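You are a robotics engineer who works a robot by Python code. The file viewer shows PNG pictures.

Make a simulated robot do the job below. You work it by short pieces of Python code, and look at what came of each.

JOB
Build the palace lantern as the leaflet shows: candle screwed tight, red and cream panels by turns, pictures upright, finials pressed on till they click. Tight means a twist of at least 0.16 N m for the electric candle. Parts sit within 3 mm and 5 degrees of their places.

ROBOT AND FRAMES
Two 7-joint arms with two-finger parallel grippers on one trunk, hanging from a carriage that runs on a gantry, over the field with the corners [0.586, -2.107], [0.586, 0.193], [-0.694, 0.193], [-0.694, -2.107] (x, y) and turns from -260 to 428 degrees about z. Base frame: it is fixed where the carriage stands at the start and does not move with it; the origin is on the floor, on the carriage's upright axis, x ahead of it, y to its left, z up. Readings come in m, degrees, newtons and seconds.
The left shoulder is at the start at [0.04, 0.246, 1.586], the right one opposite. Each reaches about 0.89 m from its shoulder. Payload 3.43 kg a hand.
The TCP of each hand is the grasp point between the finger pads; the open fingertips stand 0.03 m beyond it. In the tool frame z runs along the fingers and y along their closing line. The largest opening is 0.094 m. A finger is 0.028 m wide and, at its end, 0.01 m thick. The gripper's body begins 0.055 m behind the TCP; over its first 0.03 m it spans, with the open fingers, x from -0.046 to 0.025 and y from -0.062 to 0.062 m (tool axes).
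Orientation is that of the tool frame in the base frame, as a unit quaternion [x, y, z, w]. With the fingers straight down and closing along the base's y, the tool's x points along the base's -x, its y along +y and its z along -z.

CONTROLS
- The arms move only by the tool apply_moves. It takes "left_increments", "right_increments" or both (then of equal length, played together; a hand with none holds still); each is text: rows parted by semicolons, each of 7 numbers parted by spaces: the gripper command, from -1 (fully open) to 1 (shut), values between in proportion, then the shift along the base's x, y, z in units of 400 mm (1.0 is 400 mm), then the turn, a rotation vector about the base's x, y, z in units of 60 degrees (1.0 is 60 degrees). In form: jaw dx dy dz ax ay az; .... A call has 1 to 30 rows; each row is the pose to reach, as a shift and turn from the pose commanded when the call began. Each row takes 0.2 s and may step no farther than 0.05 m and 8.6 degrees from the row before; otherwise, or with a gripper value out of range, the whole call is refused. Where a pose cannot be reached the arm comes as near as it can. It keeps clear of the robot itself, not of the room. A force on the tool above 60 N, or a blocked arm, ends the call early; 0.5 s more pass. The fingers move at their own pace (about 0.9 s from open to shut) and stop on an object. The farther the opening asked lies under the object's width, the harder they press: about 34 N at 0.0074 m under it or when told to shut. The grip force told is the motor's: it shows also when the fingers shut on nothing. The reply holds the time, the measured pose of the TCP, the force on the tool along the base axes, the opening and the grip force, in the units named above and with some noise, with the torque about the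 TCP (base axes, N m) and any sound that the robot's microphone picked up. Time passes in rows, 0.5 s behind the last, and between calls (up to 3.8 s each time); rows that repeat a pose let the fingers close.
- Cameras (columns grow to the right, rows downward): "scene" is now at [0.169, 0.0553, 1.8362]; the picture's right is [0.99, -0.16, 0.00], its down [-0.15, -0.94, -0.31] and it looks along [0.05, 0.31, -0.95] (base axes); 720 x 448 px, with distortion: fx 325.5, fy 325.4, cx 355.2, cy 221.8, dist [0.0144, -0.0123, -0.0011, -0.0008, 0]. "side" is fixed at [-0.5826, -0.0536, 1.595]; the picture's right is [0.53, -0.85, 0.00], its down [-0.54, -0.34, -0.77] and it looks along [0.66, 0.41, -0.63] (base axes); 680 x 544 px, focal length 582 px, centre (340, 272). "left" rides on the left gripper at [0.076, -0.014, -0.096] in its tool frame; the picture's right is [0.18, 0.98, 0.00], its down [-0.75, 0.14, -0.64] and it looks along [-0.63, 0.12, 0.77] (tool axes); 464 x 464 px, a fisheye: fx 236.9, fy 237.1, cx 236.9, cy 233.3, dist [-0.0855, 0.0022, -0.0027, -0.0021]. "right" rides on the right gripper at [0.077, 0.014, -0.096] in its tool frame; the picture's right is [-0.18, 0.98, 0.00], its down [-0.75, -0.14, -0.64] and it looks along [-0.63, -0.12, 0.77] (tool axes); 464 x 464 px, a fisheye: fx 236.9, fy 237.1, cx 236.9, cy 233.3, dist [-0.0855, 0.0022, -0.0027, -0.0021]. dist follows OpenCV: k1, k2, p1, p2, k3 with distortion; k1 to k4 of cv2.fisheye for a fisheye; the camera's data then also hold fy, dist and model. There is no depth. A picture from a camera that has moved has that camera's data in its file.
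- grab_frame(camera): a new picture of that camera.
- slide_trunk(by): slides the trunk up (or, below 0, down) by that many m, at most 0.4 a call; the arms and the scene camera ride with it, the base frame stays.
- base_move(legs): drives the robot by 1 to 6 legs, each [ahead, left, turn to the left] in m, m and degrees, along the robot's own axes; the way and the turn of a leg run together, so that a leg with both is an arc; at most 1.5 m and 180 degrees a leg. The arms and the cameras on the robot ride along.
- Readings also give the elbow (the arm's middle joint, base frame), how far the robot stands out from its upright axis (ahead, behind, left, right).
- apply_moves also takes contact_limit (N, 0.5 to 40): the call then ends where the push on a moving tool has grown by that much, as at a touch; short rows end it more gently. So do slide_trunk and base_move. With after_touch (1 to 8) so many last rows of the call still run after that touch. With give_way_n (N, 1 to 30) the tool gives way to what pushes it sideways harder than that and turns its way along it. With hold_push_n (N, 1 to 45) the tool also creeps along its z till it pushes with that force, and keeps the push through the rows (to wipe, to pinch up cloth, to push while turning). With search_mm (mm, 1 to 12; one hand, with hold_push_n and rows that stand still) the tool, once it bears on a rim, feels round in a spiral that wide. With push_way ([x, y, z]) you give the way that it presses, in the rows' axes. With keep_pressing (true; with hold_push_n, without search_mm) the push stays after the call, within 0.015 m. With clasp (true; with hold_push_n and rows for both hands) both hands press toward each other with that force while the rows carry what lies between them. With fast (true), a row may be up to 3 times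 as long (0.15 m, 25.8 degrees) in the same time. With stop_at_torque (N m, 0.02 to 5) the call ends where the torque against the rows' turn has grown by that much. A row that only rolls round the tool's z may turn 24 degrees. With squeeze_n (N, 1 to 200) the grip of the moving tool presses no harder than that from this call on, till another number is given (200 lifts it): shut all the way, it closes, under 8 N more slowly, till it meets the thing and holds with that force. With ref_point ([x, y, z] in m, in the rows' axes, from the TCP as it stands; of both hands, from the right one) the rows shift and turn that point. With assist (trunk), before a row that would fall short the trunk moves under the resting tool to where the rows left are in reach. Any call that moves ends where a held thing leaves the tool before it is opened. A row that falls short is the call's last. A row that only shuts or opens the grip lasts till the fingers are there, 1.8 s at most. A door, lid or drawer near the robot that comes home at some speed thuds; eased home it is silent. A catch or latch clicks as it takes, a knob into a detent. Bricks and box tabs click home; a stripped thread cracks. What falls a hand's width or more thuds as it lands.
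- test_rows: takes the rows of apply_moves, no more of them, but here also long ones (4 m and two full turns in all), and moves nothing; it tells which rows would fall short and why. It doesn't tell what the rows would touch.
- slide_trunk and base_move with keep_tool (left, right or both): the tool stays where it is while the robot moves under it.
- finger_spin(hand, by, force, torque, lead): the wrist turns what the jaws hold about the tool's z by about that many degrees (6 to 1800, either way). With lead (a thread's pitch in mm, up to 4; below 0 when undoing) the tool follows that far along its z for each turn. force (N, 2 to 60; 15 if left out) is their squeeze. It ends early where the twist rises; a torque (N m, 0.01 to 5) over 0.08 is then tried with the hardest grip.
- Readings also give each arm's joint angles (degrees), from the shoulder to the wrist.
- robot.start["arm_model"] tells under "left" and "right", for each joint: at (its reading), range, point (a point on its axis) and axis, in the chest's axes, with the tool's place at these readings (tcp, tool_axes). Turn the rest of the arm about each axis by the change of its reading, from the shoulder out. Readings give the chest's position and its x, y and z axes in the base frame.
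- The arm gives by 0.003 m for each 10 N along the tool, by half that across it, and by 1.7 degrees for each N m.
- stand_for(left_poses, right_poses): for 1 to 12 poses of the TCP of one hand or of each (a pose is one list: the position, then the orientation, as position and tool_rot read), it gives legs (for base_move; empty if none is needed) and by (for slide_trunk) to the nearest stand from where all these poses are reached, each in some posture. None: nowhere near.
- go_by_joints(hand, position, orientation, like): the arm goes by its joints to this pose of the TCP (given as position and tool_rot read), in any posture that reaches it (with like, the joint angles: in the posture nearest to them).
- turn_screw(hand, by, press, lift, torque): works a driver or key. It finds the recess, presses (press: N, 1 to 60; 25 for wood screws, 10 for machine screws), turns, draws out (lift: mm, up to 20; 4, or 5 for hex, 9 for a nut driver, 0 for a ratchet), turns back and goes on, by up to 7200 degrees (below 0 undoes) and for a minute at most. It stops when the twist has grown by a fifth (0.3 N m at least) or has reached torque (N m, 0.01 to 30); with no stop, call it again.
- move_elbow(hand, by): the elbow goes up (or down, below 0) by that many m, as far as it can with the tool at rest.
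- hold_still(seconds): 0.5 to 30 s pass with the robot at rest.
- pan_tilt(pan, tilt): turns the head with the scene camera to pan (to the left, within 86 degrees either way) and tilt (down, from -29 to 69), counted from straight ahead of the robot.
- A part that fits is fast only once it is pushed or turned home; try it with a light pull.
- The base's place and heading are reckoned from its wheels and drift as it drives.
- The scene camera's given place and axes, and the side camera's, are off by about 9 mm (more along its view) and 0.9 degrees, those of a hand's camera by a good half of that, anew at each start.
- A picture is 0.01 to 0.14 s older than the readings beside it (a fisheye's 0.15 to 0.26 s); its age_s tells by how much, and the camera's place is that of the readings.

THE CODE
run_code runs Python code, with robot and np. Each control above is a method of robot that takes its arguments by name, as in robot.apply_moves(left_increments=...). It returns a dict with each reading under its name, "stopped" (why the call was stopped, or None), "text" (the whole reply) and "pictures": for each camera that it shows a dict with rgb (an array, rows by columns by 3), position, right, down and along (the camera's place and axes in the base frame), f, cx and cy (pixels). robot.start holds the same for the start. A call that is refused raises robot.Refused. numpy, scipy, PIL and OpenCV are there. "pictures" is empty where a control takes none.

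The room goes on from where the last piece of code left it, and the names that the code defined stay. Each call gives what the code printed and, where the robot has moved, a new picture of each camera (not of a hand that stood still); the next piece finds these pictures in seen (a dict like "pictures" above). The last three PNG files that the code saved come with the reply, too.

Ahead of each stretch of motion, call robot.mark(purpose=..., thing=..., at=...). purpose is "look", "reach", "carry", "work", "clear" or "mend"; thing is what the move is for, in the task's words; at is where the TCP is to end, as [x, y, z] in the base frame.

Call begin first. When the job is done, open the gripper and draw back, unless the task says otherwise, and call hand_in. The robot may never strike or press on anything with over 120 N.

Request:
begin()

```text
The code runs in /workdir/runs/start0.
t: 0.0
left_position: [0.2392, 0.3112, 1.1174]
left_tool_rot: [0.0, 1.0, 0.0, 0.0]
left_contact_force: [-0.5, 0.2, 0.2]
left_wrist_torque: [0.0, 0.02, -0.04]
left_finger_gap: 0.094
left_gripper_force: 0.1
left_joint angles: [-31.9, -3.0, 9.3, 130.7, 15.0, -99.1, -24.3]
left_elbow: [-0.1125, 0.2322, 1.2809]
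right_position: [0.3911, 0.0262, 1.1273]
right_tool_rot: [0.0, 1.0, 0.0, 0.0]
right_contact_force: [0.1, 0.4, 1.0]
right_wrist_torque: [0.03, -0.01, 0.01]
right_finger_gap: 0.094
right_gripper_force: 0.1
right_joint angles: [7.6, -5.8, -37.7, 94.9, 0.5, -104.5, 37.5]
right_elbow: [0.1077, -0.1896, 1.2578]
trunk travel left (down, up): [-0.739, 0.042]
robot x, y, heading: [0.0008, 0.0049, -0.2]
stands out: [0.445, 0.182, 0.373, 0.309]
chest position: [0.0004, -0.0005, 1.5857]
chest axes: [[1.0, 0.0, 0.0], [0.0, 1.0, 0.0], [0.0, 0.0, 1.0]]
head pan, tilt: [80.7, 71.7]
at 0 s; pictures: scene, right, left, side
```

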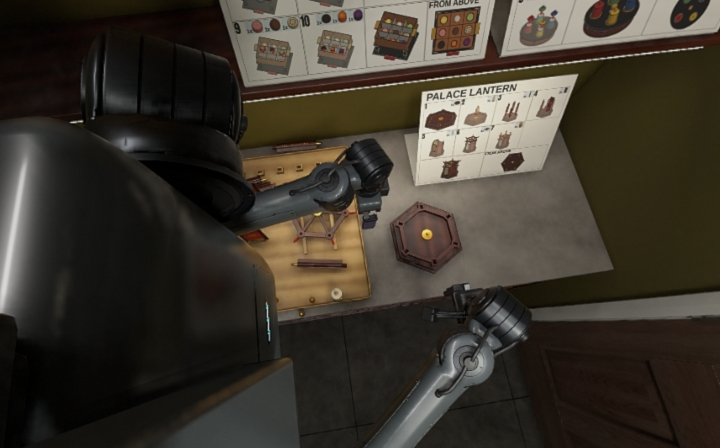

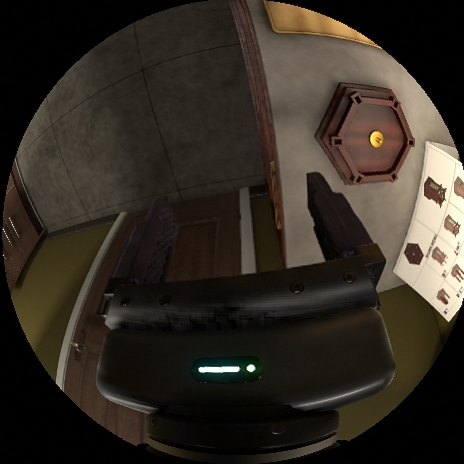

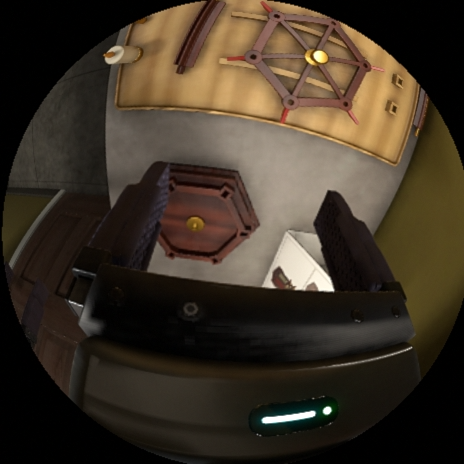

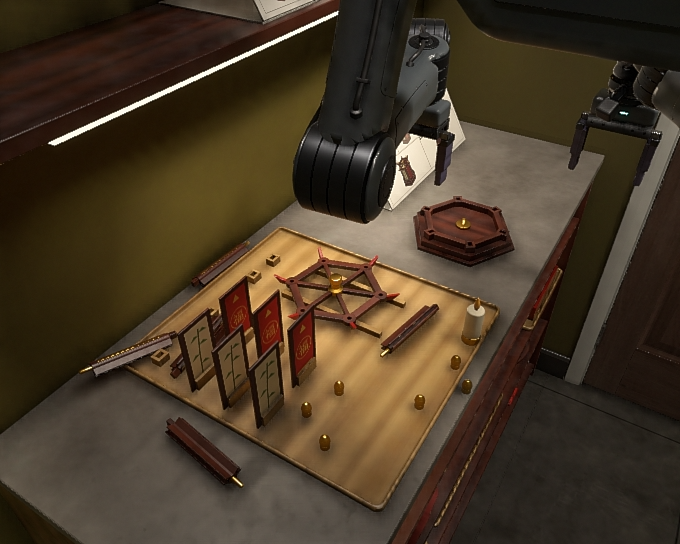

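```python
import numpy as np, cv2, json
from PIL import Image
s=robot.start
print(s.keys())
for k,v in s['pictures'].items():
    print(k,{a:(b if a!='rgb' else b.shape) for a,b in v.items()})
print(s['arm_model'])
def crop(pic,x0,y0,x1,y1,sc,name):
    im=Image.fromarray(np.asarray(pic['rgb'] if isinstance(pic,dict) else pic)).crop((x0,y0,x1,y1))
    im=im.resize((int((x1-x0)*sc),int((y1-y0)*sc)),Image.BICUBIC); im.save(name)
P=s['pictures']
crop(P['scene'],400,60,600,200,6,'a.png')
crop(P['side'],60,200,540,510,3,'b.png')
```

```text
dict_keys(['stopped', 'text', 't', 'left_position', 'left_tool_rot', 'left_contact_force', 'left_wrist_torque', 'left_finger_gap', 'left_gripper_force', 'left_joint angles', 'left_elbow', 'right_position', 'right_tool_rot', 'right_contact_force', 'right_wrist_torque', 'right_finger_gap', 'right_gripper_force', 'right_joint angles', 'right_elbow', 'trunk travel left (down, up)', 'robot x, y, heading', 'stands out', 'chest position', 'chest axes', 'head pan, tilt', 'pictures', 'arm_model'])
scene {'position': array([0.169 , 0.0553, 1.8362]), 'right': array([ 0.9867, -0.1624,  0.    ]), 'down': array([-0.1542, -0.937 , -0.3136]), 'along': array([ 0.0509,  0.3094, -0.9496]), 'f': 325.5, 'cx': 355.2, 'cy': 221.8, 'fy': 325.4, 'dist': array([ 0.0144, -0.0123, -0.0011, -0.0008,  0.    ]), 'model': 'radial', 'age_s': 0.106, 'rgb': (448, 720, 3)}
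right {'position': array([0.3159, 0.0402, 1.2245]), 'right': array([1.850e-01, 9.827e-01, 9.000e-04]), 'down': array([ 0.7521, -0.1422,  0.6436]), 'along': array([ 0.6326, -0.1184, -0.7654]), 'f': 236.9, 'cx': 236.9, 'cy': 233.3, 'fy': 237.1, 'dist': array([-0.0855,  0.0022, -0.0027, -0.0021]), 'model': 'fisheye', 'age_s': 0.169, 'rgb': (464, 464, 3)}
left {'position': array([0.1613, 0.2977, 1.2142]), 'right': array([-1.831e-01,  9.831e-01, -2.000e-04]), 'down': array([0.7531, 0.1404, 0.6428]), 'along': array([ 0.6319,  0.1175, -0.7661]), 'f': 236.9, 'cx': 236.9, 'cy': 233.3, 'fy': 237.1, 'dist': array([-0.0855,  0.0022, -0.0027, -0.0021]), 'model': 'fisheye', 'age_s': 0.236, 'rgb': (464, 464, 3)}
side {'position': array([-0.5826, -0.0536,  1.595 ]), 'right': array([ 0.5285, -0.8489,  0.    ]), 'down': array([-0.5384, -0.3352, -0.7732]), 'along': array([ 0.6564,  0.4086, -0.6342]), 'f': 581.8, 'cx': 340.0, 'cy': 272.0, 'age_s': 0.136, 'rgb': (544, 680, 3)}
{'left': {'at': [-31.91, -3.01, 9.25, 130.74, 15.03, -99.09, -24.28], 'range': [[-66.0, 170.0], [-23.0, 147.0], [-147.0, 147.0], [2.0, 144.0], [-84.0, 84.0], [-115.0, 115.0], [-172.0, 172.0]], 'point': [[0.04, 0.1732, 0.0], [0.04, 0.2462, 0.0], [-0.0137, 0.2408, -0.0861], [-0.1128, 0.2334, -0.3037], [0.168, 0.2796, -0.2914], [0.2383, 0.3113, -0.2791], [0.2383, 0.3113, -0.3341]], 'axis': [[0.0, -1.0, 0.0], [0.8489, 0.0, -0.5286], [0.5278, 0.0525, 0.8477], [0.1639, -0.9856, -0.0409], [-0.144, -0.065, 0.9874], [0.4113, -0.9115, 0.0], [0.0, 0.0, 1.0]], 'slides': [False, False, False, False, False, False, False], 'tcp': [0.2383, 0.3113, -0.4691], 'tool_axes': [[-1.0, 0.0, 0.0], [0.0, 1.0, 0.0], [0.0, 0.0, -1.0]]}, 'right': {'at': [7.64, -5.78, -37.66, 94.91, 0.54, -104.47, 37.52], 'range': [[-66.0, 170.0], [-23.0, 147.0], [-147.0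, 147.0], [2.0, 144.0], [-84.0, 84.0], [-115.0, 115.0], [-172.0, 172.0]], 'point': [[0.04, -0.1732, 0.0], [0.04, -0.2462, 0.0], [0.0535, -0.236, -0.1002], [0.1091, -0.1931, -0.3289], [0.3311, -0.0193, -0.2884], [0.3911, 0.0268, -0.2689], [0.3911, 0.0268, -0.3239]], 'axis': [[0.0, -1.0, 0.0], [-0.9911, 0.0, -0.133], [0.1323, 0.1006, -0.9861], [0.6162, -0.7876, 0.0023], [0.1983, 0.1523, -0.9682], [0.609, -0.7932, 0.0], [0.0, 0.0001, -1.0]], 'slides': [False, False, False, False, False, False, False], 'tcp': [0.3911, 0.0268, -0.4589], 'tool_axes': [[-1.0, 0.0, 0.0], [0.0, 1.0, 0.0001], [0.0, 0.0001, -1.0]]}}
at 0 s; pictures: a.png, b.png
```

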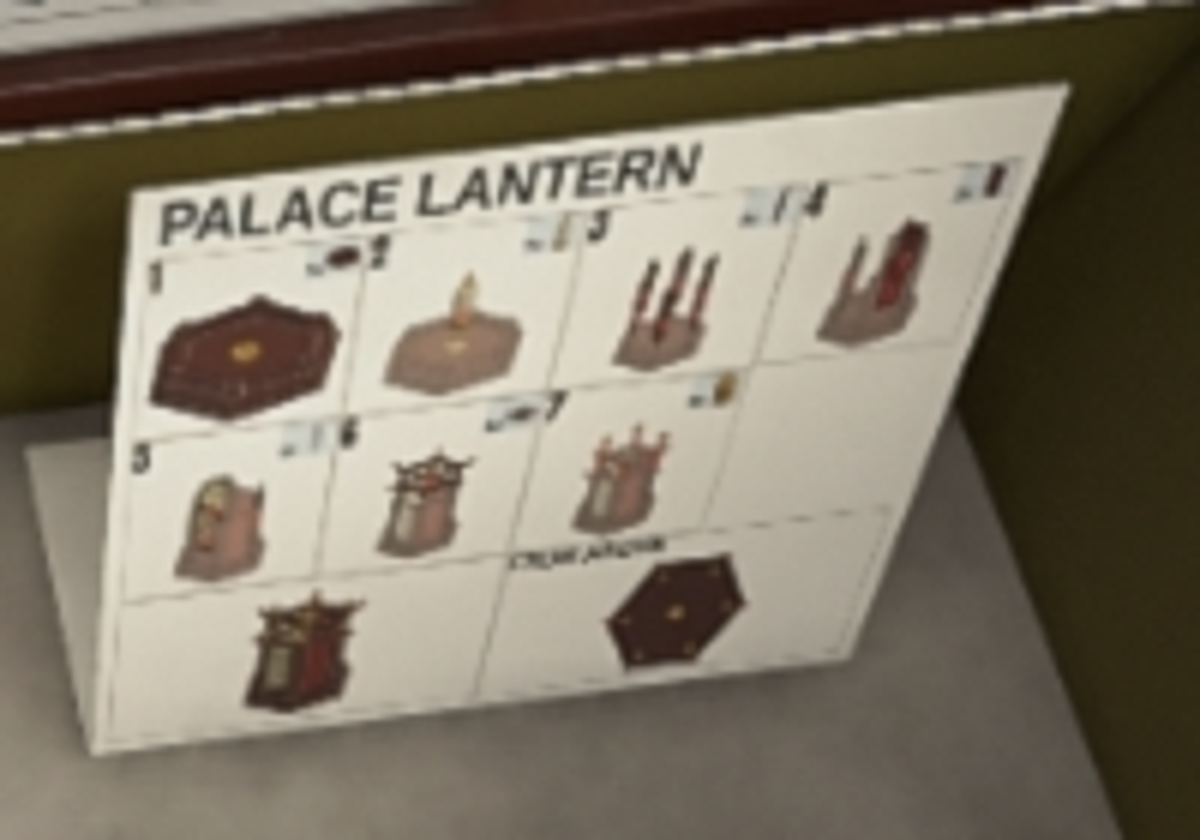

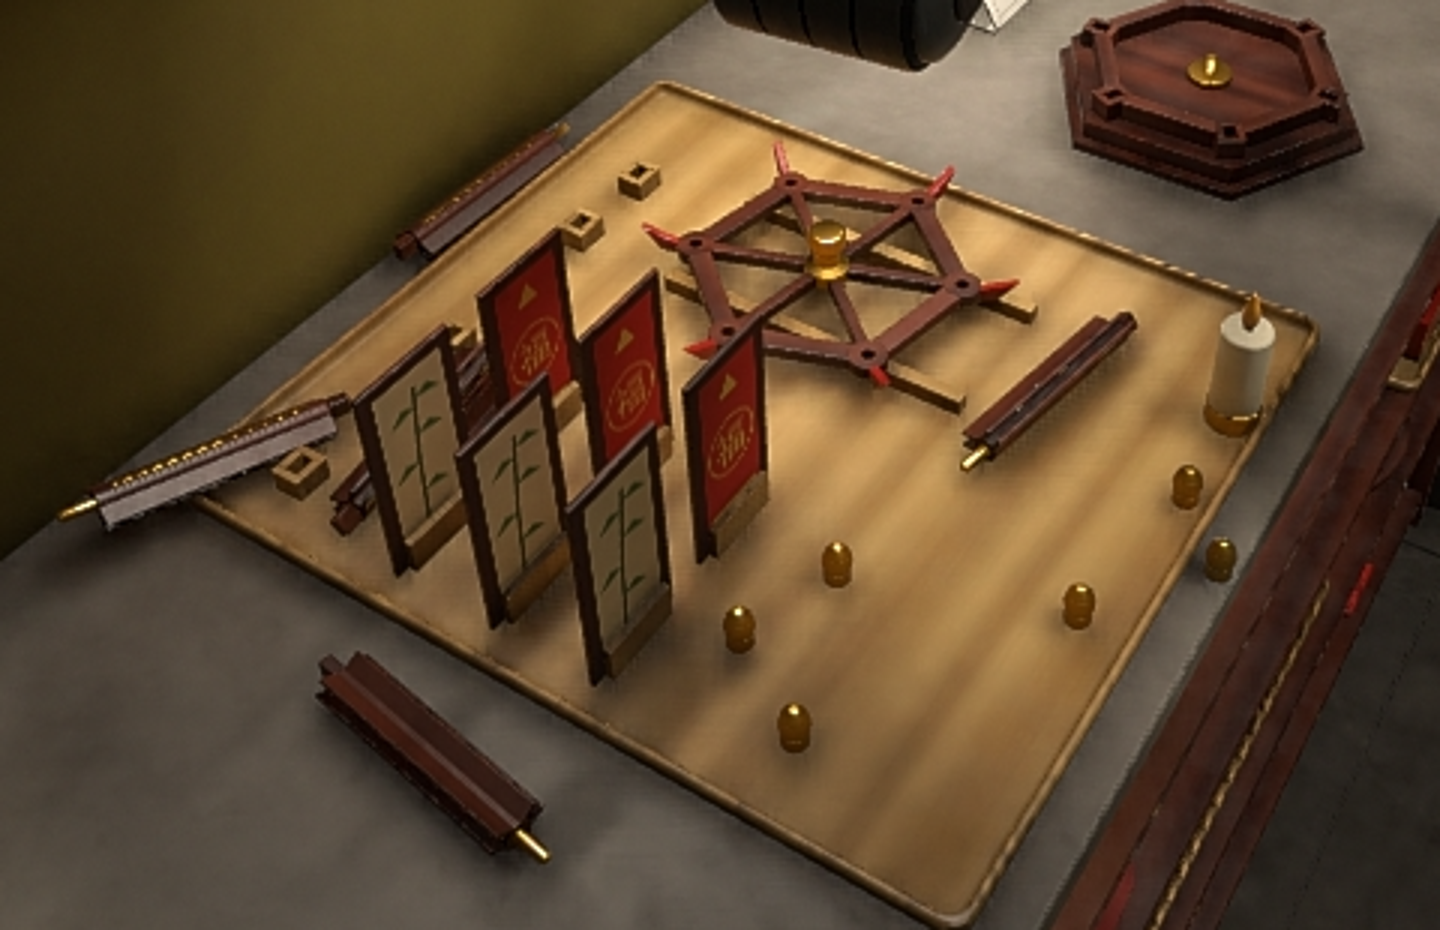

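```python
from scipy.spatial.transform import Rotation as Rot
def grab(cam,n=1):
    acc=None
    for i in range(n):
        r=robot.grab_frame(camera=cam)
        p=r['pictures'][cam]
        acc=p['rgb'].astype(float) if acc is None else acc+p['rgb']
    p=dict(p); p['rgb']=np.clip(acc/n+0.5,0,255).astype(np.uint8); return p
def ray(p,u,v):
    f=p['f']; fy=p.get('fy',f); m=p.get('model')
    K=np.array([[f,0,p['cx']],[0,fy,p['cy']],[0,0,1.]])
    pt=np.array([[[u,v]]],float)
    if m=='fisheye':
        x=(u-p['cx'])/f; y=(v-p['cy'])/fy; rd=np.hypot(x,y); th=rd; k=p['dist']
        for i in range(20):
            g=th*(1+k[0]*th**2+k[1]*th**4+k[2]*th**6+k[3]*th**8)-rd
            dg=1+3*k[0]*th**2+5*k[1]*th**4+7*k[2]*th**6+9*k[3]*th**8
            th-=g/dg
        c=np.array([np.sin(th)*x/max(rd,1e-9),np.sin(th)*y/max(rd,1e-9),np.cos(th)])
    elif m=='radial':
        q=cv2.undistortPoints(pt,K,np.array(p['dist']))[0,0]; c=np.array([q[0],q[1],1])
    else:
        c=np.array([(u-p['cx'])/f,(v-p['cy'])/fy,1])
    d=c[0]*np.array(p['right'])+c[1]*np.array(p['down'])+c[2]*np.array(p['along'])
    return np.array(p['position']),d/np.linalg.norm(d)
def proj(p,X):
    X=np.atleast_2d(np.array(X,float))-np.array(p['position'])
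    c=np.stack([X@p['right'],X@p['down'],X@p['along']],1)
    f=p['f']; fy=p.get('fy',f); m=p.get('model')
    if m=='fisheye':
        r=np.hypot(c[:,0],c[:,1]); th=np.arctan2(r,c[:,2]); k=p['dist']
        rd=th*(1+k[0]*th**2+k[1]*th**4+k[2]*th**6+k[3]*th**8)
        x=rd*c[:,0]/np.maximum(r,1e-12); y=rd*c[:,1]/np.maximum(r,1e-12)
    else:
        x=c[:,0]/c[:,2]; y=c[:,1]/c[:,2]
        if m=='radial':
            k1,k2,p1,p2,k3=p['dist']; r2=x*x+y*y; g=1+k1*r2+k2*r2**2+k3*r2**3
            x,y=x*g+2*p1*x*y+p2*(r2+2*x*x), y*g+p1*(r2+2*y*y)+2*p2*x*y
    return np.stack([p['cx']+f*x,p['cy']+fy*y],1)
def onz(p,u,v,z):
    o,d=ray(p,u,v); return o+d*(z-o[2])/d[2]
def tri(*obs):
    A=np.zeros((3,3));b=np.zeros(3);R=[]
    for p,u,v in obs:
        o,d=ray(p,u,v); M=np.eye(3)-np.outer(d,d); A+=M;b+=M@o;R.append((o,M))
    X=np.linalg.solve(A,b)
    return X,[round(float(np.linalg.norm(M@(X-o))),4) for o,M in R]
def zoom(p,x0,y0,x1,y1,sc,name,gamma=1.0,grid=10,pts=None):
    a=np.asarray(p['rgb'] if isinstance(p,dict) else p).astype(float)
    a=(255*(a/255)**gamma).astype(np.uint8)
    W=int((x1-x0)*sc);H=int((y1-y0)*sc)
    M=np.array([[sc,0,-x0*sc],[0,sc,-y0*sc]],float)
    im=cv2.warpAffine(a,M,(W,H),flags=cv2.INTER_CUBIC)
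    if grid:
        for u in range(int(np.ceil(x0/grid))*grid,int(x1),grid):
            x=int((u-x0)*sc); cv2.line(im,(x,0),(x,8),(0,255,255),1); cv2.line(im,(x,H-8),(x,H),(0,255,255),1)
            cv2.putText(im,str(u),(x-12,20),0,0.38,(0,255,255),1)
        for v in range(int(np.ceil(y0/grid))*grid,int(y1),grid):
            y=int((v-y0)*sc); cv2.line(im,(0,y),(8,y),(0,255,255),1);cv2.line(im,(W-8,y),(W,y),(0,255,255),1)
            cv2.putText(im,str(v),(10,y+4),0,0.38,(0,255,255),1)
    if pts is not None:
        for q in pts:
            cv2.drawMarker(im,(int(round((q[0]-x0)*sc)),int(round((q[1]-y0)*sc))),(0,255,0),cv2.MARKER_CROSS,9,1)
    Image.fromarray(im).save(name); return im
np.set_printoptions(precision=4,suppress=True,linewidth=160)
S0=grab('side',6); C0=grab('scene',6); L0=grab('left',4); R0=grab('right',4)
zoom(S0,70,230,320,440,5,'a.png',0.7)
zoom(L0,90,0,440,160,4,'b.png',0.8,20)
zoom(C0,230,125,480,325,5,'c.png',0.7)
```

```text
at 0 s; pictures: a.png, b.png, c.png
```

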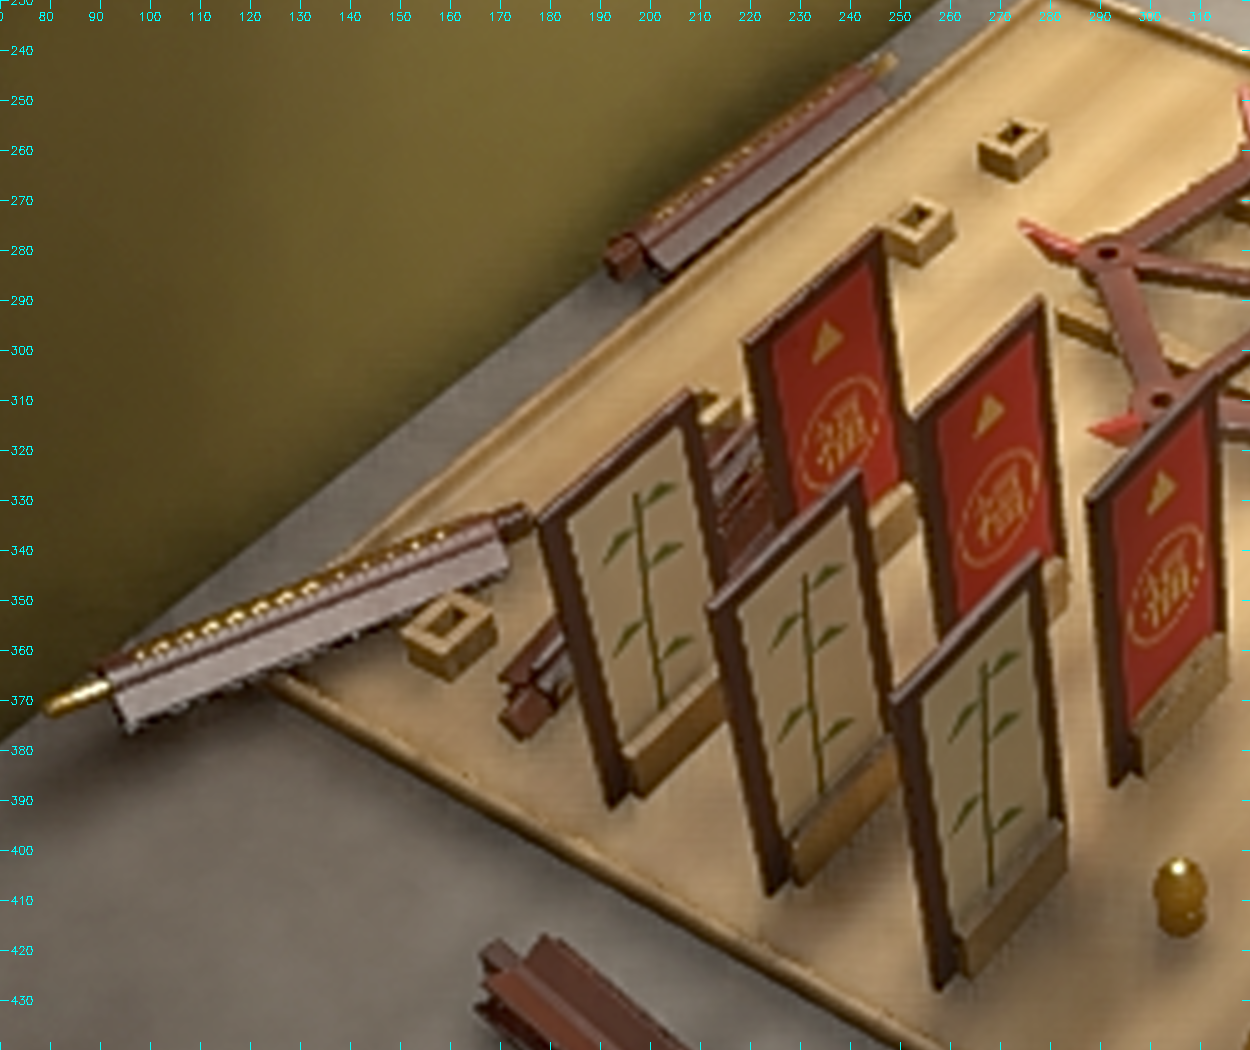

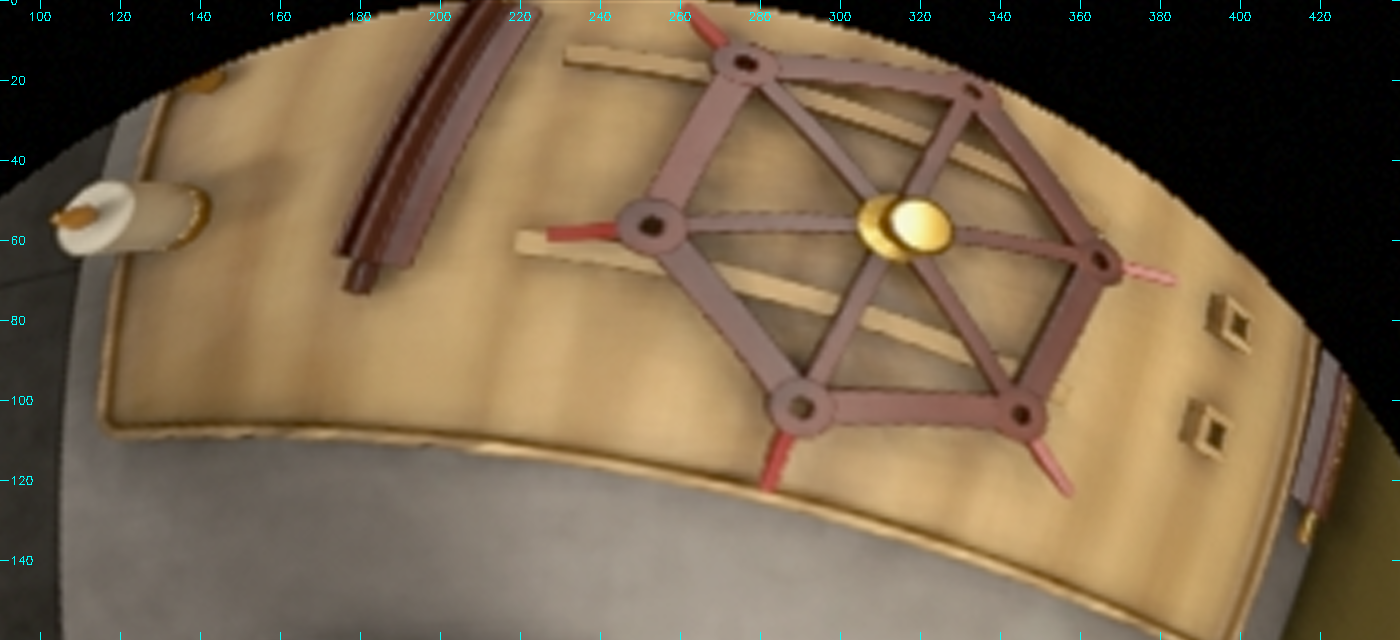

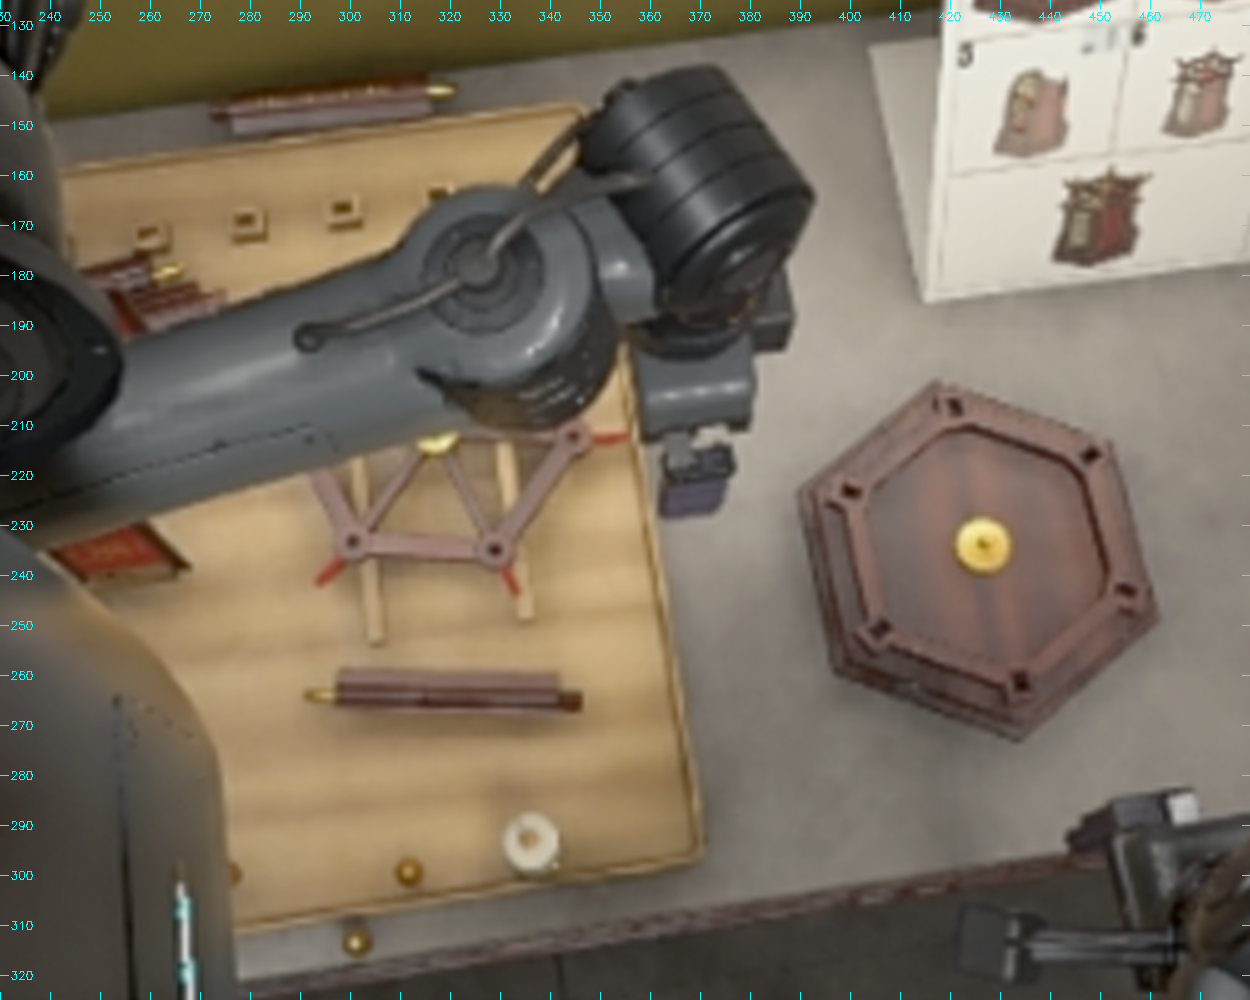

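```python
zoom(S0,270,180,520,400,5,'a.png',0.7)
zoom(R0,300,65,430,200,8,'b.png',0.7)
zoom(L0,145,150,275,280,8,'c.png',0.7)
```

```text
at 0 s; pictures: a.png, b.png, c.png
```

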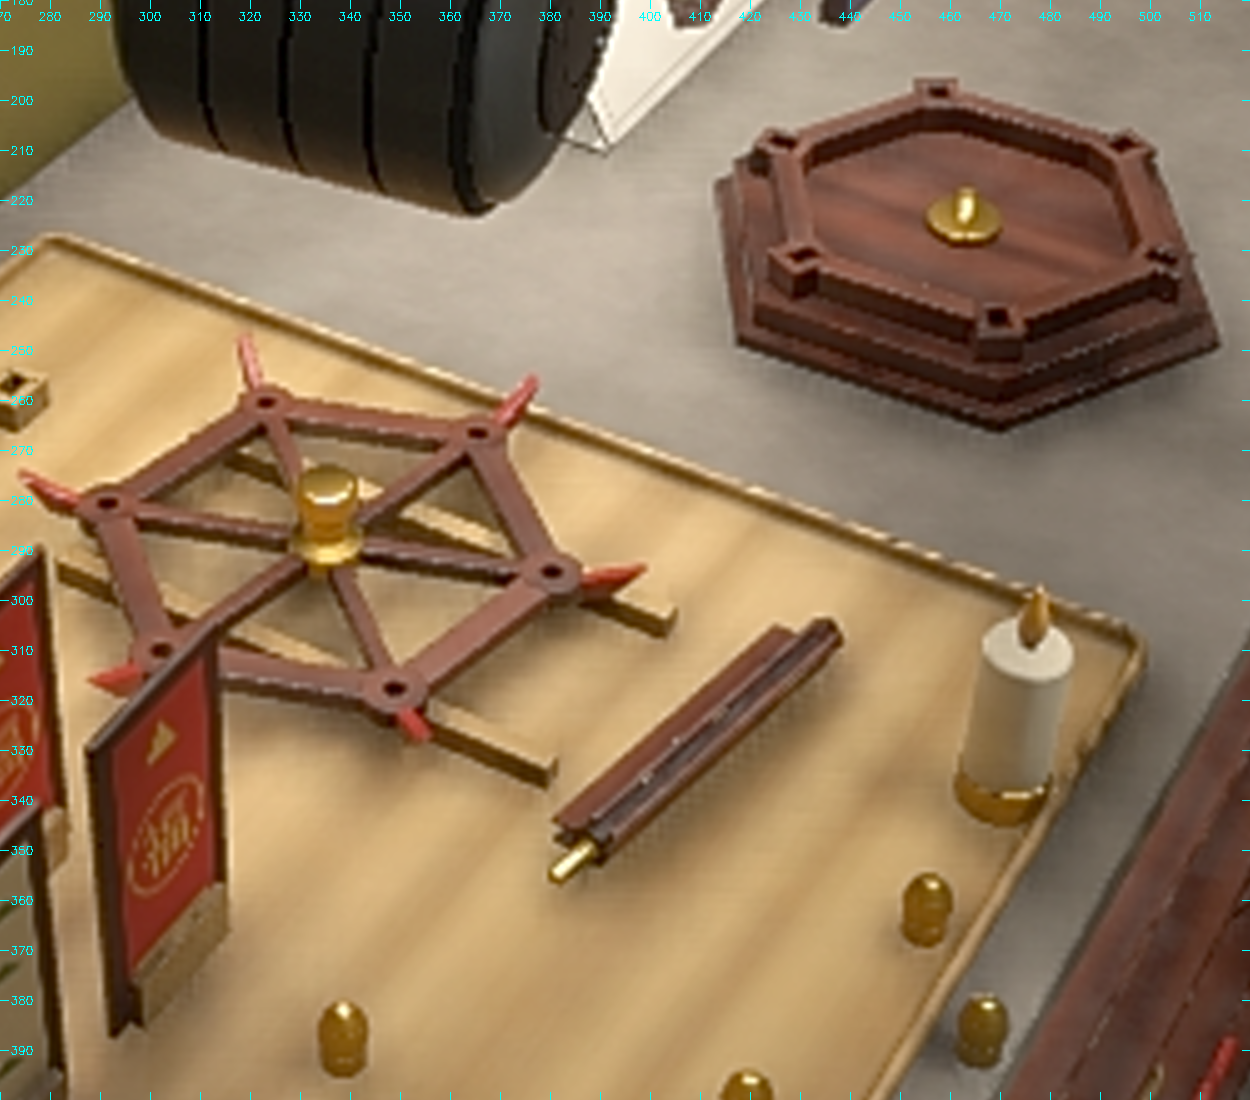

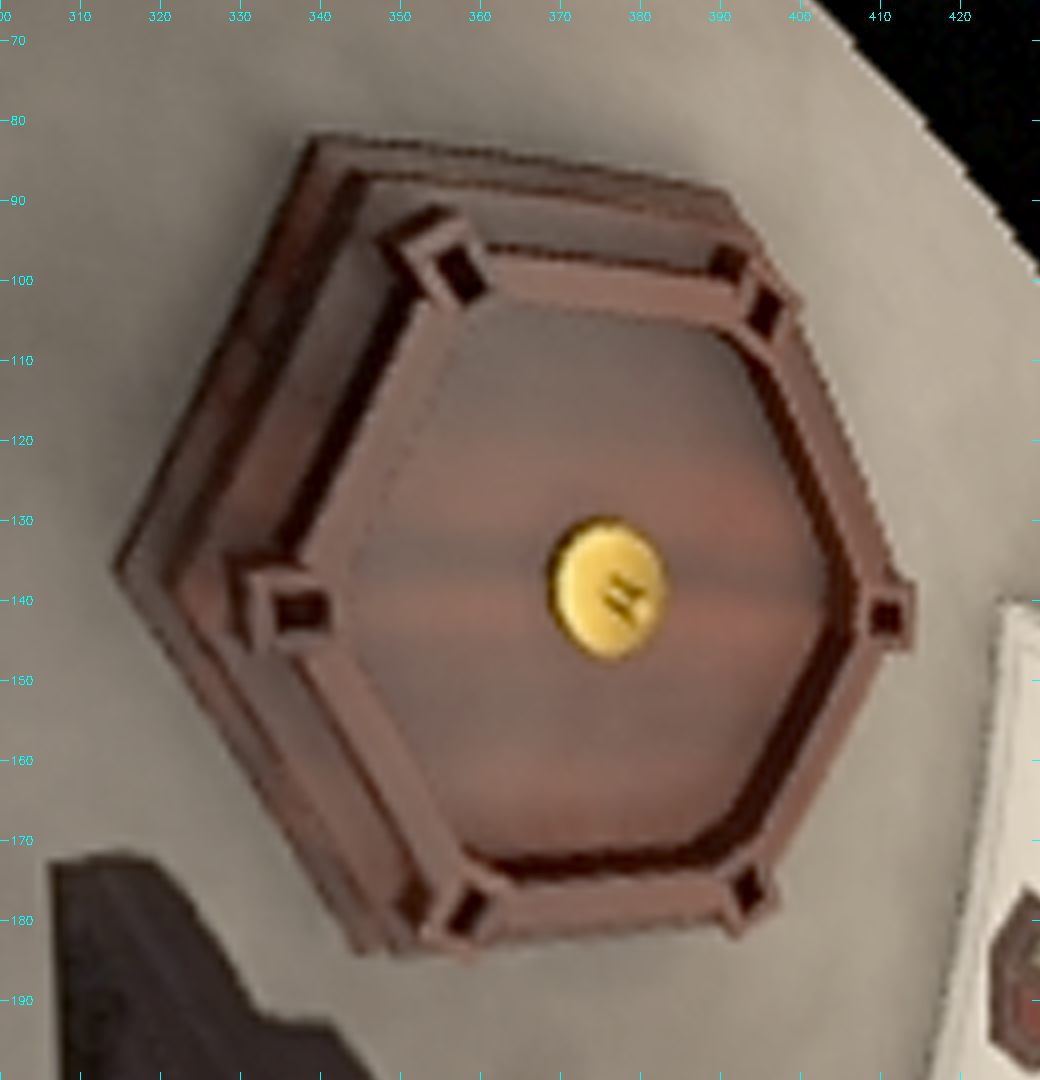

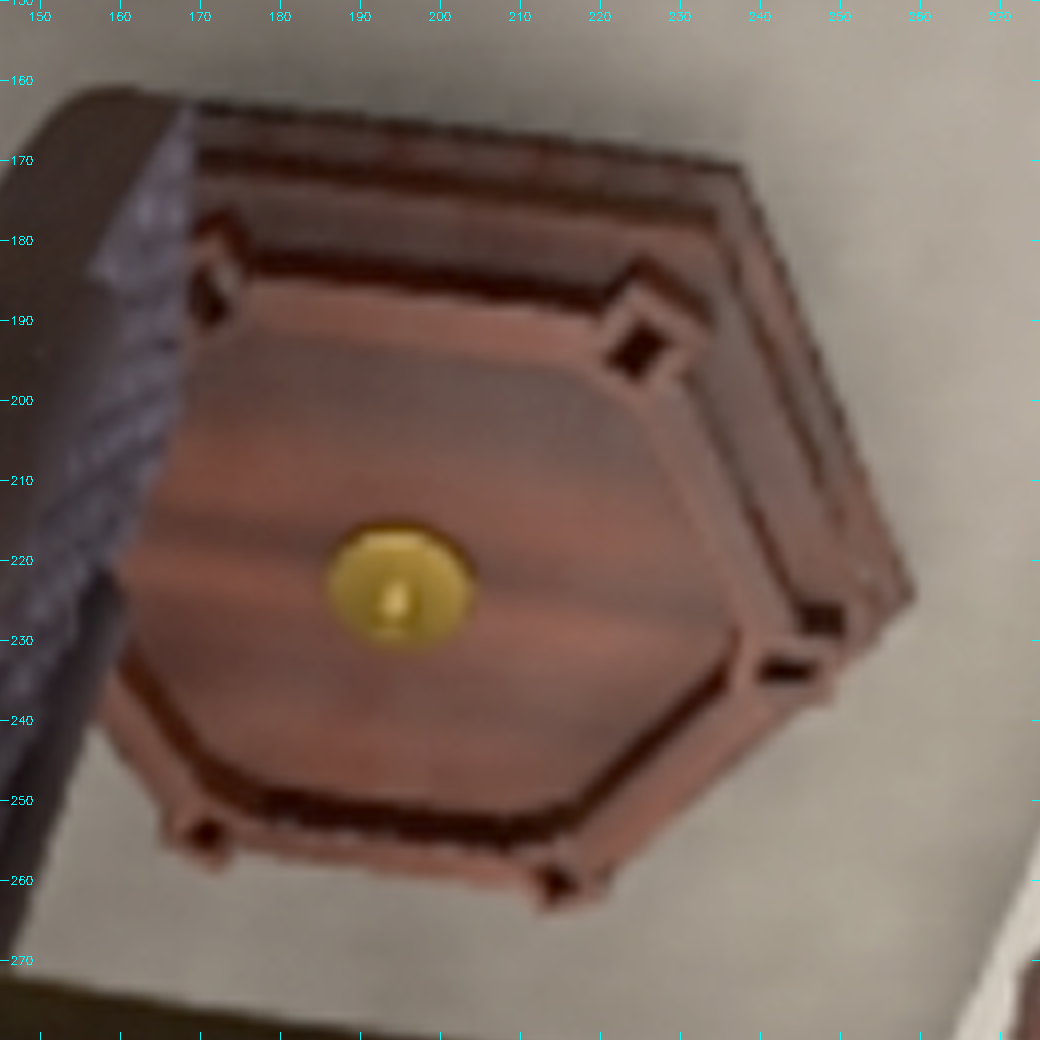

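```python
obs={
'A':[(C0,421,206.5),(S0,426,208.5),(R0,410.7,142),(L0,243.5,233.7)],
'B':[(C0,448,215.7),(S0,457.5,198.3),(R0,393.5,176.3),(L0,214.3,260.3)],
'C':[(C0,455,243),(S0,495,208.5),(R0,358.5,179),(L0,171,254.3)],
'D':[(C0,434,261),(S0,502.5,231.5),(R0,337.5,141.3)],
'E':[(C0,406,250.7),(S0,469.5,243.5),(R0,357.3,99.5),(L0,171.3,187.5)],
'F':[(C0,400,223.3),(S0,430.5,231.5),(R0,395.7,103.5),(L0,224.3,193.7)],
'ctr':[(C0,426.5,234),(S0,462.7,223.3),(R0,376.2,138.5),(L0,195,223.5)],
'cr1':[(C0,329,234.8),(S0,380.3,294.3),(L0,253,56.3)],
'cr2':[(C0,344.5,212.3),(S0,365.7,266.5),(L0,290.3,101.7)],
'cr3':[(C0,300.5,233.2),(S0,349,317.6),(L0,276.3,15.7)],
'cr4':[(S0,323.3,260.4),(L0,345.3,103.5)],
'cr5':[(S0,291.5,280.5),(L0,365,65)],
'cr6':[(S0,302.3,310),(L0,333.3,22.5)],
'flame':[(C0,335.5,292.7),(S0,478,297.5),(L0,103.5,54.5)],
'traycorner':[(C0,369.7,296),(S0,498,308),(L0,116,107)],
'post5tip':[(C0,291,264),(S0,380.5,355.5)],
'post5ten':[(C0,346,265),(S0,436.5,306),(L0,179,73)],
'post1tip':[(C0,321,143),(S0,249,242),(L0,416,135)],
'post1ten':[(C0,272,147.5),(S0,193,283.5)],
'fin1':[(C0,311.7,299.2),(S0,455.5,361.5)],
'fin2':[(C0,301.2,313.3),(S0,466.5,385.5)],
'hold1':[(S0,273,256.5),(L0,394,108.5)],
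'hold2':[(C0,298.7,166.7),(S0,253.7,273.2),(L0,399.5,81.3)],
}
for k,o in obs.items(): print(k,*tri(*o))
```

```text
A [0.4367 0.3647 0.8823] [0.0178, 0.0079, 0.0091, 0.0044]
B [0.511  0.3202 0.8858] [0.018, 0.0061, 0.0095, 0.004]
C [0.5071 0.2308 0.8918] [0.0181, 0.0058, 0.0104, 0.0035]
D [0.435  0.1893 0.8892] [0.0177, 0.0075, 0.0109]
E [0.359  0.2305 0.8888] [0.0198, 0.0067, 0.0112, 0.0061]
F [0.3591 0.3183 0.8852] [0.0195, 0.0081, 0.0091, 0.0064]
ctr [0.4337 0.2745 0.8779] [0.0189, 0.0066, 0.0105, 0.0053]
cr1 [0.1323 0.3171 0.893 ] [0.0172, 0.0129, 0.0059]
cr2 [0.1894 0.381  0.8908] [0.0173, 0.0125, 0.0068]
cr3 [0.0495 0.3342 0.8943] [0.0183, 0.0137, 0.006]
cr4 [0.1582 0.4507 0.8932] [0.0048, 0.0048]
cr5 [0.0757 0.4675 0.8937] [0.0046, 0.0046]
cr6 [0.0196 0.4048 0.8933] [0.005, 0.005]
flame [0.1315 0.1395 0.9685] [0.0139, 0.0121, 0.0031]
traycorner [0.2231 0.1234 0.8807] [0.0147, 0.0119, 0.0037]
post5tip [0.0134 0.2537 0.8743] [0.0151, 0.0151]
post5ten [0.1696 0.2212 0.8812] [0.0166, 0.0132, 0.0045]
post1tip [0.1485 0.642  0.8759] [0.0181, 0.0153, 0.0087]
post1ten [-0.0073  0.657   0.8695] [0.0167, 0.0167]
fin1 [0.0616 0.1411 0.8794] [0.0154, 0.0154]
fin2 [0.027  0.1074 0.8758] [0.0156, 0.0156]
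hold1 [0.1216 0.5452 0.8892] [0.0047, 0.0047]
hold2 [0.0657 0.5605 0.8843] [0.0192, 0.0138, 0.009]
at 0 s; pictures: none, as the robot has not moved
```

```python
for i in range(4):
    r=robot.grab_frame(camera='right'); p=r['pictures']['right']
    print(p['position'],p['right'],p['along'],[ (k,r[k]) for k in r if k not in('pictures','text')])
print(r['text'])
for i in range(3):
    r=robot.grab_frame(camera='scene'); p=r['pictures']['scene']
    print(p['position'],p['right'],p['along'])
print([m for m in dir(robot) if not m.startswith('_')])
zoom(S0,0,0,400,200,3,'a.png',0.6,20)
zoom(C0,0,0,720,200,2,'b.png',0.6,20)
```

```text
[0.3159 0.0402 1.2245] [0.185  0.9827 0.0009] [ 0.6326 -0.1184 -0.7654] [('stopped', None), ('taken', '')]
[0.3159 0.0402 1.2245] [0.185  0.9827 0.0009] [ 0.6326 -0.1184 -0.7654] [('stopped', None), ('taken', '')]
[0.3159 0.0402 1.2245] [0.185  0.9827 0.0009] [ 0.6326 -0.1184 -0.7654] [('stopped', None), ('taken', '')]
[0.3159 0.0402 1.2245] [0.185  0.9827 0.0009] [ 0.6326 -0.1184 -0.7654] [('stopped', None), ('taken', '')]
taken
[0.169  0.0553 1.8362] [ 0.9867 -0.1624  0.    ] [ 0.0509  0.3094 -0.9496]
[0.169  0.0553 1.8362] [ 0.9867 -0.1624  0.    ] [ 0.0509  0.3094 -0.9496]
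[0.169  0.0553 1.8362] [ 0.9867 -0.1624  0.    ] [ 0.0509  0.3094 -0.9496]
['Refused', 'start']
at 0 s; pictures: a.png, b.png
```

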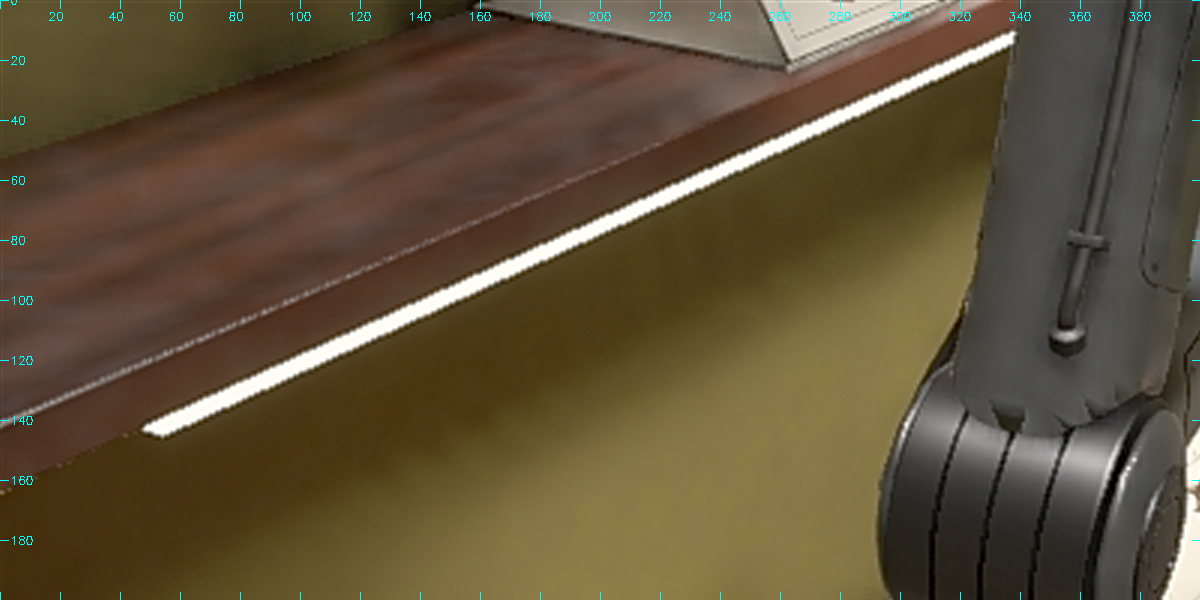

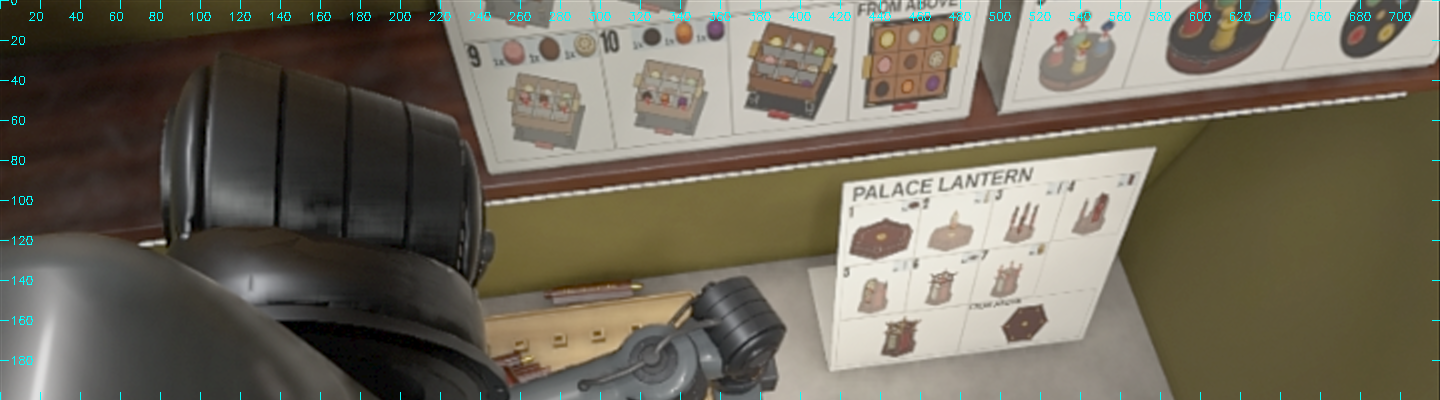

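```python
from scipy.optimize import least_squares
for p,n in((S0,'side'),(C0,'scene'),(L0,'left'),(R0,'right')): p['cam']=n; p['stand']=0
CAL={n:np.zeros(6) for n in('side','scene','left','right')}
DR={0:np.zeros(3)}   # drift per stand: true = Rz(th)*(x-c)+c+(dx,dy)
DRC={0:np.zeros(3)}
def cor(p,cal=None,dr=None):
    cal=CAL if cal is None else cal; dr=DR if dr is None else dr
    c=cal[p['cam']]
    R=np.stack([p['right'],p['down'],p['along']],1)
    U,_,Vt=np.linalg.svd(R); R=U@Vt
    pos=np.array(p['position'])+R@c[:3]; R=R@Rot.from_rotvec(c[3:]).as_matrix()
    if p['cam']!='side':
        d=dr[p['stand']]; cc=DRC[p['stand']]; Z=Rot.from_rotvec([0,0,d[2]]).as_matrix()
        pos=Z@(pos-cc)+cc+np.array([d[0],d[1],0]); R=Z@R
    q=dict(p); q['position']=pos; q['right'],q['down'],q['along']=R.T; return q
PRI={'side':[.006,.006,.012]+[np.radians(.6)]*3,'scene':[.006,.006,.012]+[np.radians(.6)]*3,
     'left':[.0035,.0035,.006]+[np.radians(.35)]*3,'right':[.0035,.0035,.006]+[np.radians(.35)]*3}
def BA(obs,extra=None,verbose=True,sig=0.5,upd=True):
    names=list(obs); cams=list(CAL); st=[k for k in DR if k!=0]
    X0=np.array([tri(*[(cor(p),u,v) for p,u,v in obs[k]])[0] for k in names])
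    x0=np.concatenate([CAL[c] for c in cams]+[DR[k] for k in st]+[X0.ravel()])
    views={}
    for i,k in enumerate(names):
        for p,u,v in obs[k]: views.setdefault(id(p),[p,[],[]]); views[id(p)][1].append(i); views[id(p)][2].append((u,v))
    def un(x):
        cal={c:x[6*i:6*i+6] for i,c in enumerate(cams)}
        dr={0:np.zeros(3)}; dr.update({k:x[24+3*i:27+3*i] for i,k in enumerate(st)})
        return cal,dr,x[24+3*len(st):].reshape(-1,3)
    def res(x):
        cal,dr,X=un(x); r=[]
        for p,ii,uv in views.values(): r.append(((proj(cor(p,cal,dr),X[ii])-np.array(uv))/sig).ravel())
        for c in cams: r.append(cal[c]/np.array(PRI[c]))
        for k in st: r.append(dr[k]/np.array([.02,.02,.03]))
        if extra: r.append(np.ravel(extra(dict(zip(names,X)))))
        return np.concatenate(r)
    sol=least_squares(res,x0,x_scale=0.003,loss='soft_l1',f_scale=2)
    cal,dr,X=un(sol.x)
    if upd: CAL.update({c:cal[c].copy() for c in cal}); DR.update({k:dr[k].copy() for k in dr})
    W=dict(zip(names,X))
    if verbose:
        for c in cams: print(c,cal[c][:3]*1000,np.degrees(cal[c][3:]))
        for k in st: print('drift',k,dr[k][:2]*1000,np.degrees(dr[k][2]))
        for k in names: print(k,W[k],[round(float(np.linalg.norm(proj(cor(p,cal,dr),W[k])[0]-(u,v))),1) for p,u,v in obs[k]])
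    return W
obs['card']=[(C0,245,87),(S0,263,23)]
obs['leafBL']=[(C0,415,185),(S0,391,210.5)]
def flat(W):
    r=[]
    for g in (list('ABCDEF'),['cr%d'%i for i in range(1,7)]):
        z=np.array([W[k][2] for k in g]); r+=list((z-z.mean())/0.0005)
    return r
W=BA(obs,flat)
print('LED',onz(cor(S0),52,143,W['card'][2]-0.03),onz(cor(C0),703,47,W['card'][2]-0.03))
```

```text
side [-4.6402  0.3407 -5.9726] [-0.0055 -0.037   0.3054]
scene [ 3.1812  6.6682 -0.8817] [-0.9849  0.0685 -0.837 ]
left [-1.4552  1.1885  9.4528] [-0.0125 -0.133   0.0021]
right [  1.56    -1.0501 -11.649 ] [ 0.1305  0.2039 -0.0352]
A [0.4275 0.3566 0.8928] [0.1, 0.4, 0.3, 0.1]
B [0.5031 0.3146 0.8929] [0.1, 0.3, 0.0, 0.3]
C [0.5043 0.2281 0.893 ] [0.2, 0.5, 0.2, 0.1]
D [0.4302 0.1842 0.8929] [0.1, 0.2, 0.1]
E [0.3556 0.2269 0.8927] [0.2, 0.1, 0.3, 0.3]
F [0.3534 0.312  0.8929] [0.2, 0.3, 0.3, 0.4]
ctr [0.4284 0.2701 0.8831] [0.0, 0.3, 0.2, 0.2]
cr1 [0.1353 0.312  0.8825] [0.3, 0.2, 0.2]
cr2 [0.1921 0.3757 0.8826] [0.1, 0.1, 0.1]
cr3 [0.0515 0.3292 0.8826] [0.0, 0.1, 0.1]
cr4 [0.1649 0.4571 0.8826] [0.0, 0.0]
cr5 [0.081  0.4746 0.8826] [0.2, 0.1]
cr6 [0.024  0.4107 0.8827] [0.1, 0.2]
flame [0.1359 0.1324 0.9573] [0.5, 0.2, 0.1]
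traycorner [0.2294 0.1159 0.8682] [0.2, 0.4, 0.2]
post5tip [0.0121 0.2433 0.8695] [0.3, 0.2]
post5ten [0.1743 0.215  0.8686] [0.2, 0.2, 0.1]
post1tip [0.1488 0.6341 0.8708] [0.1, 0.3, 0.3]
post1ten [-0.014   0.6409  0.8706] [0.0, 0.0]
fin1 [0.0626 0.1304 0.8727] [0.3, 0.2]
fin2 [0.0282 0.0963 0.8685] [0.2, 0.1]
hold1 [0.1281 0.5544 0.8773] [0.1, 0.0]
hold2 [0.0665 0.5549 0.8764] [0.3, 0.3, 0.2]
card [0.0439 0.4612 1.3643] [0.1, 0.1]
leafBL [0.4347 0.4459 0.853 ] [0.1, 0.1]
LED [-0.2933  0.4661  1.3343] [0.9257 0.4554 1.3343]
at 0 s; pictures: none, as the robot has not moved
```

```python
s=cor(S0)
for k,(u,v,z) in {'p2tip':(79,372,.87),'p2ten':(175,333,.875),'p3ten':(173,375,.87),'p4ten':(167,420,.864),'p4tip':(243,486,.864),
 'cream1 bl':(192.5,391,.861),'cream2 bl':(224.5,409,.861),'cream3 bl':(258,428,.861),'red3 bl':(294,387,.861),
 'f3':(338.7,388,.872),'f4':(306,409,.872),'f5':(324.5,442,.872),'f6':(419.5,402,.872),'hold6':(160,353.5,.877),
 'trayNL':(381,509,.866),'trayFL':(124,366,.866),'trayFR':(281,227,.866),'wall1':(0,436,.855),'wall2':(292,204,.855),'tabcorner':(604,155,.855),'tabfront':(412,544,.855),'tableft':(0,478,.855),'tableft2':(58,544,.855)}.items():
    print(k,onz(s,u,v,z))
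# panel heights
for (ub,vb),(ut,vt),(ut2,vt2) in [((192.5,391),(178.5,334),(208,308)),((258,428),(249.5,370),(278,341)),((294,387),(288.5,330),(314,305))]:
    b=onz(s,ub,vb,.861); best=min(np.arange(.9,1.05,.001),key=lambda z:np.linalg.norm(proj(s,[b[0],b[1],z])[0]-(ut,vt)))
    print(b,best,onz(s,ut2,vt2,best))
zoom(S0,150,400,260,500,10,'a.png',0.6)
zoom(S0,370,290,450,365,14,'b.png',0.6)
zoom(S0,70,320,190,390,10,'c.png',0.6)
```

```text
p2tip [-0.2778  0.6465  0.87  ]
p2ten [-0.1331  0.5716  0.875 ]
p3ten [-0.2019  0.5106  0.87  ]
p4ten [-0.2687  0.4595  0.864 ]
p4tip [-0.2937  0.2913  0.864 ]
cream1 bl [-0.2052  0.4671  0.861 ]
cream2 bl [-0.2056  0.4001  0.861 ]
cream3 bl [-0.2061  0.334   0.861 ]
red3 bl [-0.1135  0.3331  0.861 ]
f3 [-0.0852  0.2658  0.872 ]
f4 [-0.146  0.287  0.872]
f5 [-0.1804  0.2309  0.872 ]
f6 [-0.0432  0.1448  0.872 ]
hold6 [-0.1828  0.5571  0.877 ]
trayNL [-0.2246  0.1133  0.866 ]
trayFL [-0.2282  0.5971  0.866 ]
trayFR [0.2333 0.6126 0.866 ]
wall1 [-0.4176  0.6592  0.855 ]
wall2 [0.3354 0.6563 0.855 ]
tabcorner [0.9626 0.0865 0.855 ]
tabfront [-0.2398  0.0592  0.855 ]
tableft [-0.4603  0.5958  0.855 ]
tableft2 [-0.4784  0.4468  0.855 ]
[-0.2052  0.4671  0.861 ] 0.9900000000000001 [-0.1396  0.4674  0.99  ]
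[-0.2061  0.334   0.861 ] 0.9920000000000001 [-0.1413  0.3328  0.992 ]
[-0.1135  0.3331  0.861 ] 0.9910000000000001 [-0.0499  0.3317  0.991 ]
at 0 s; pictures: a.png, b.png, c.png
```

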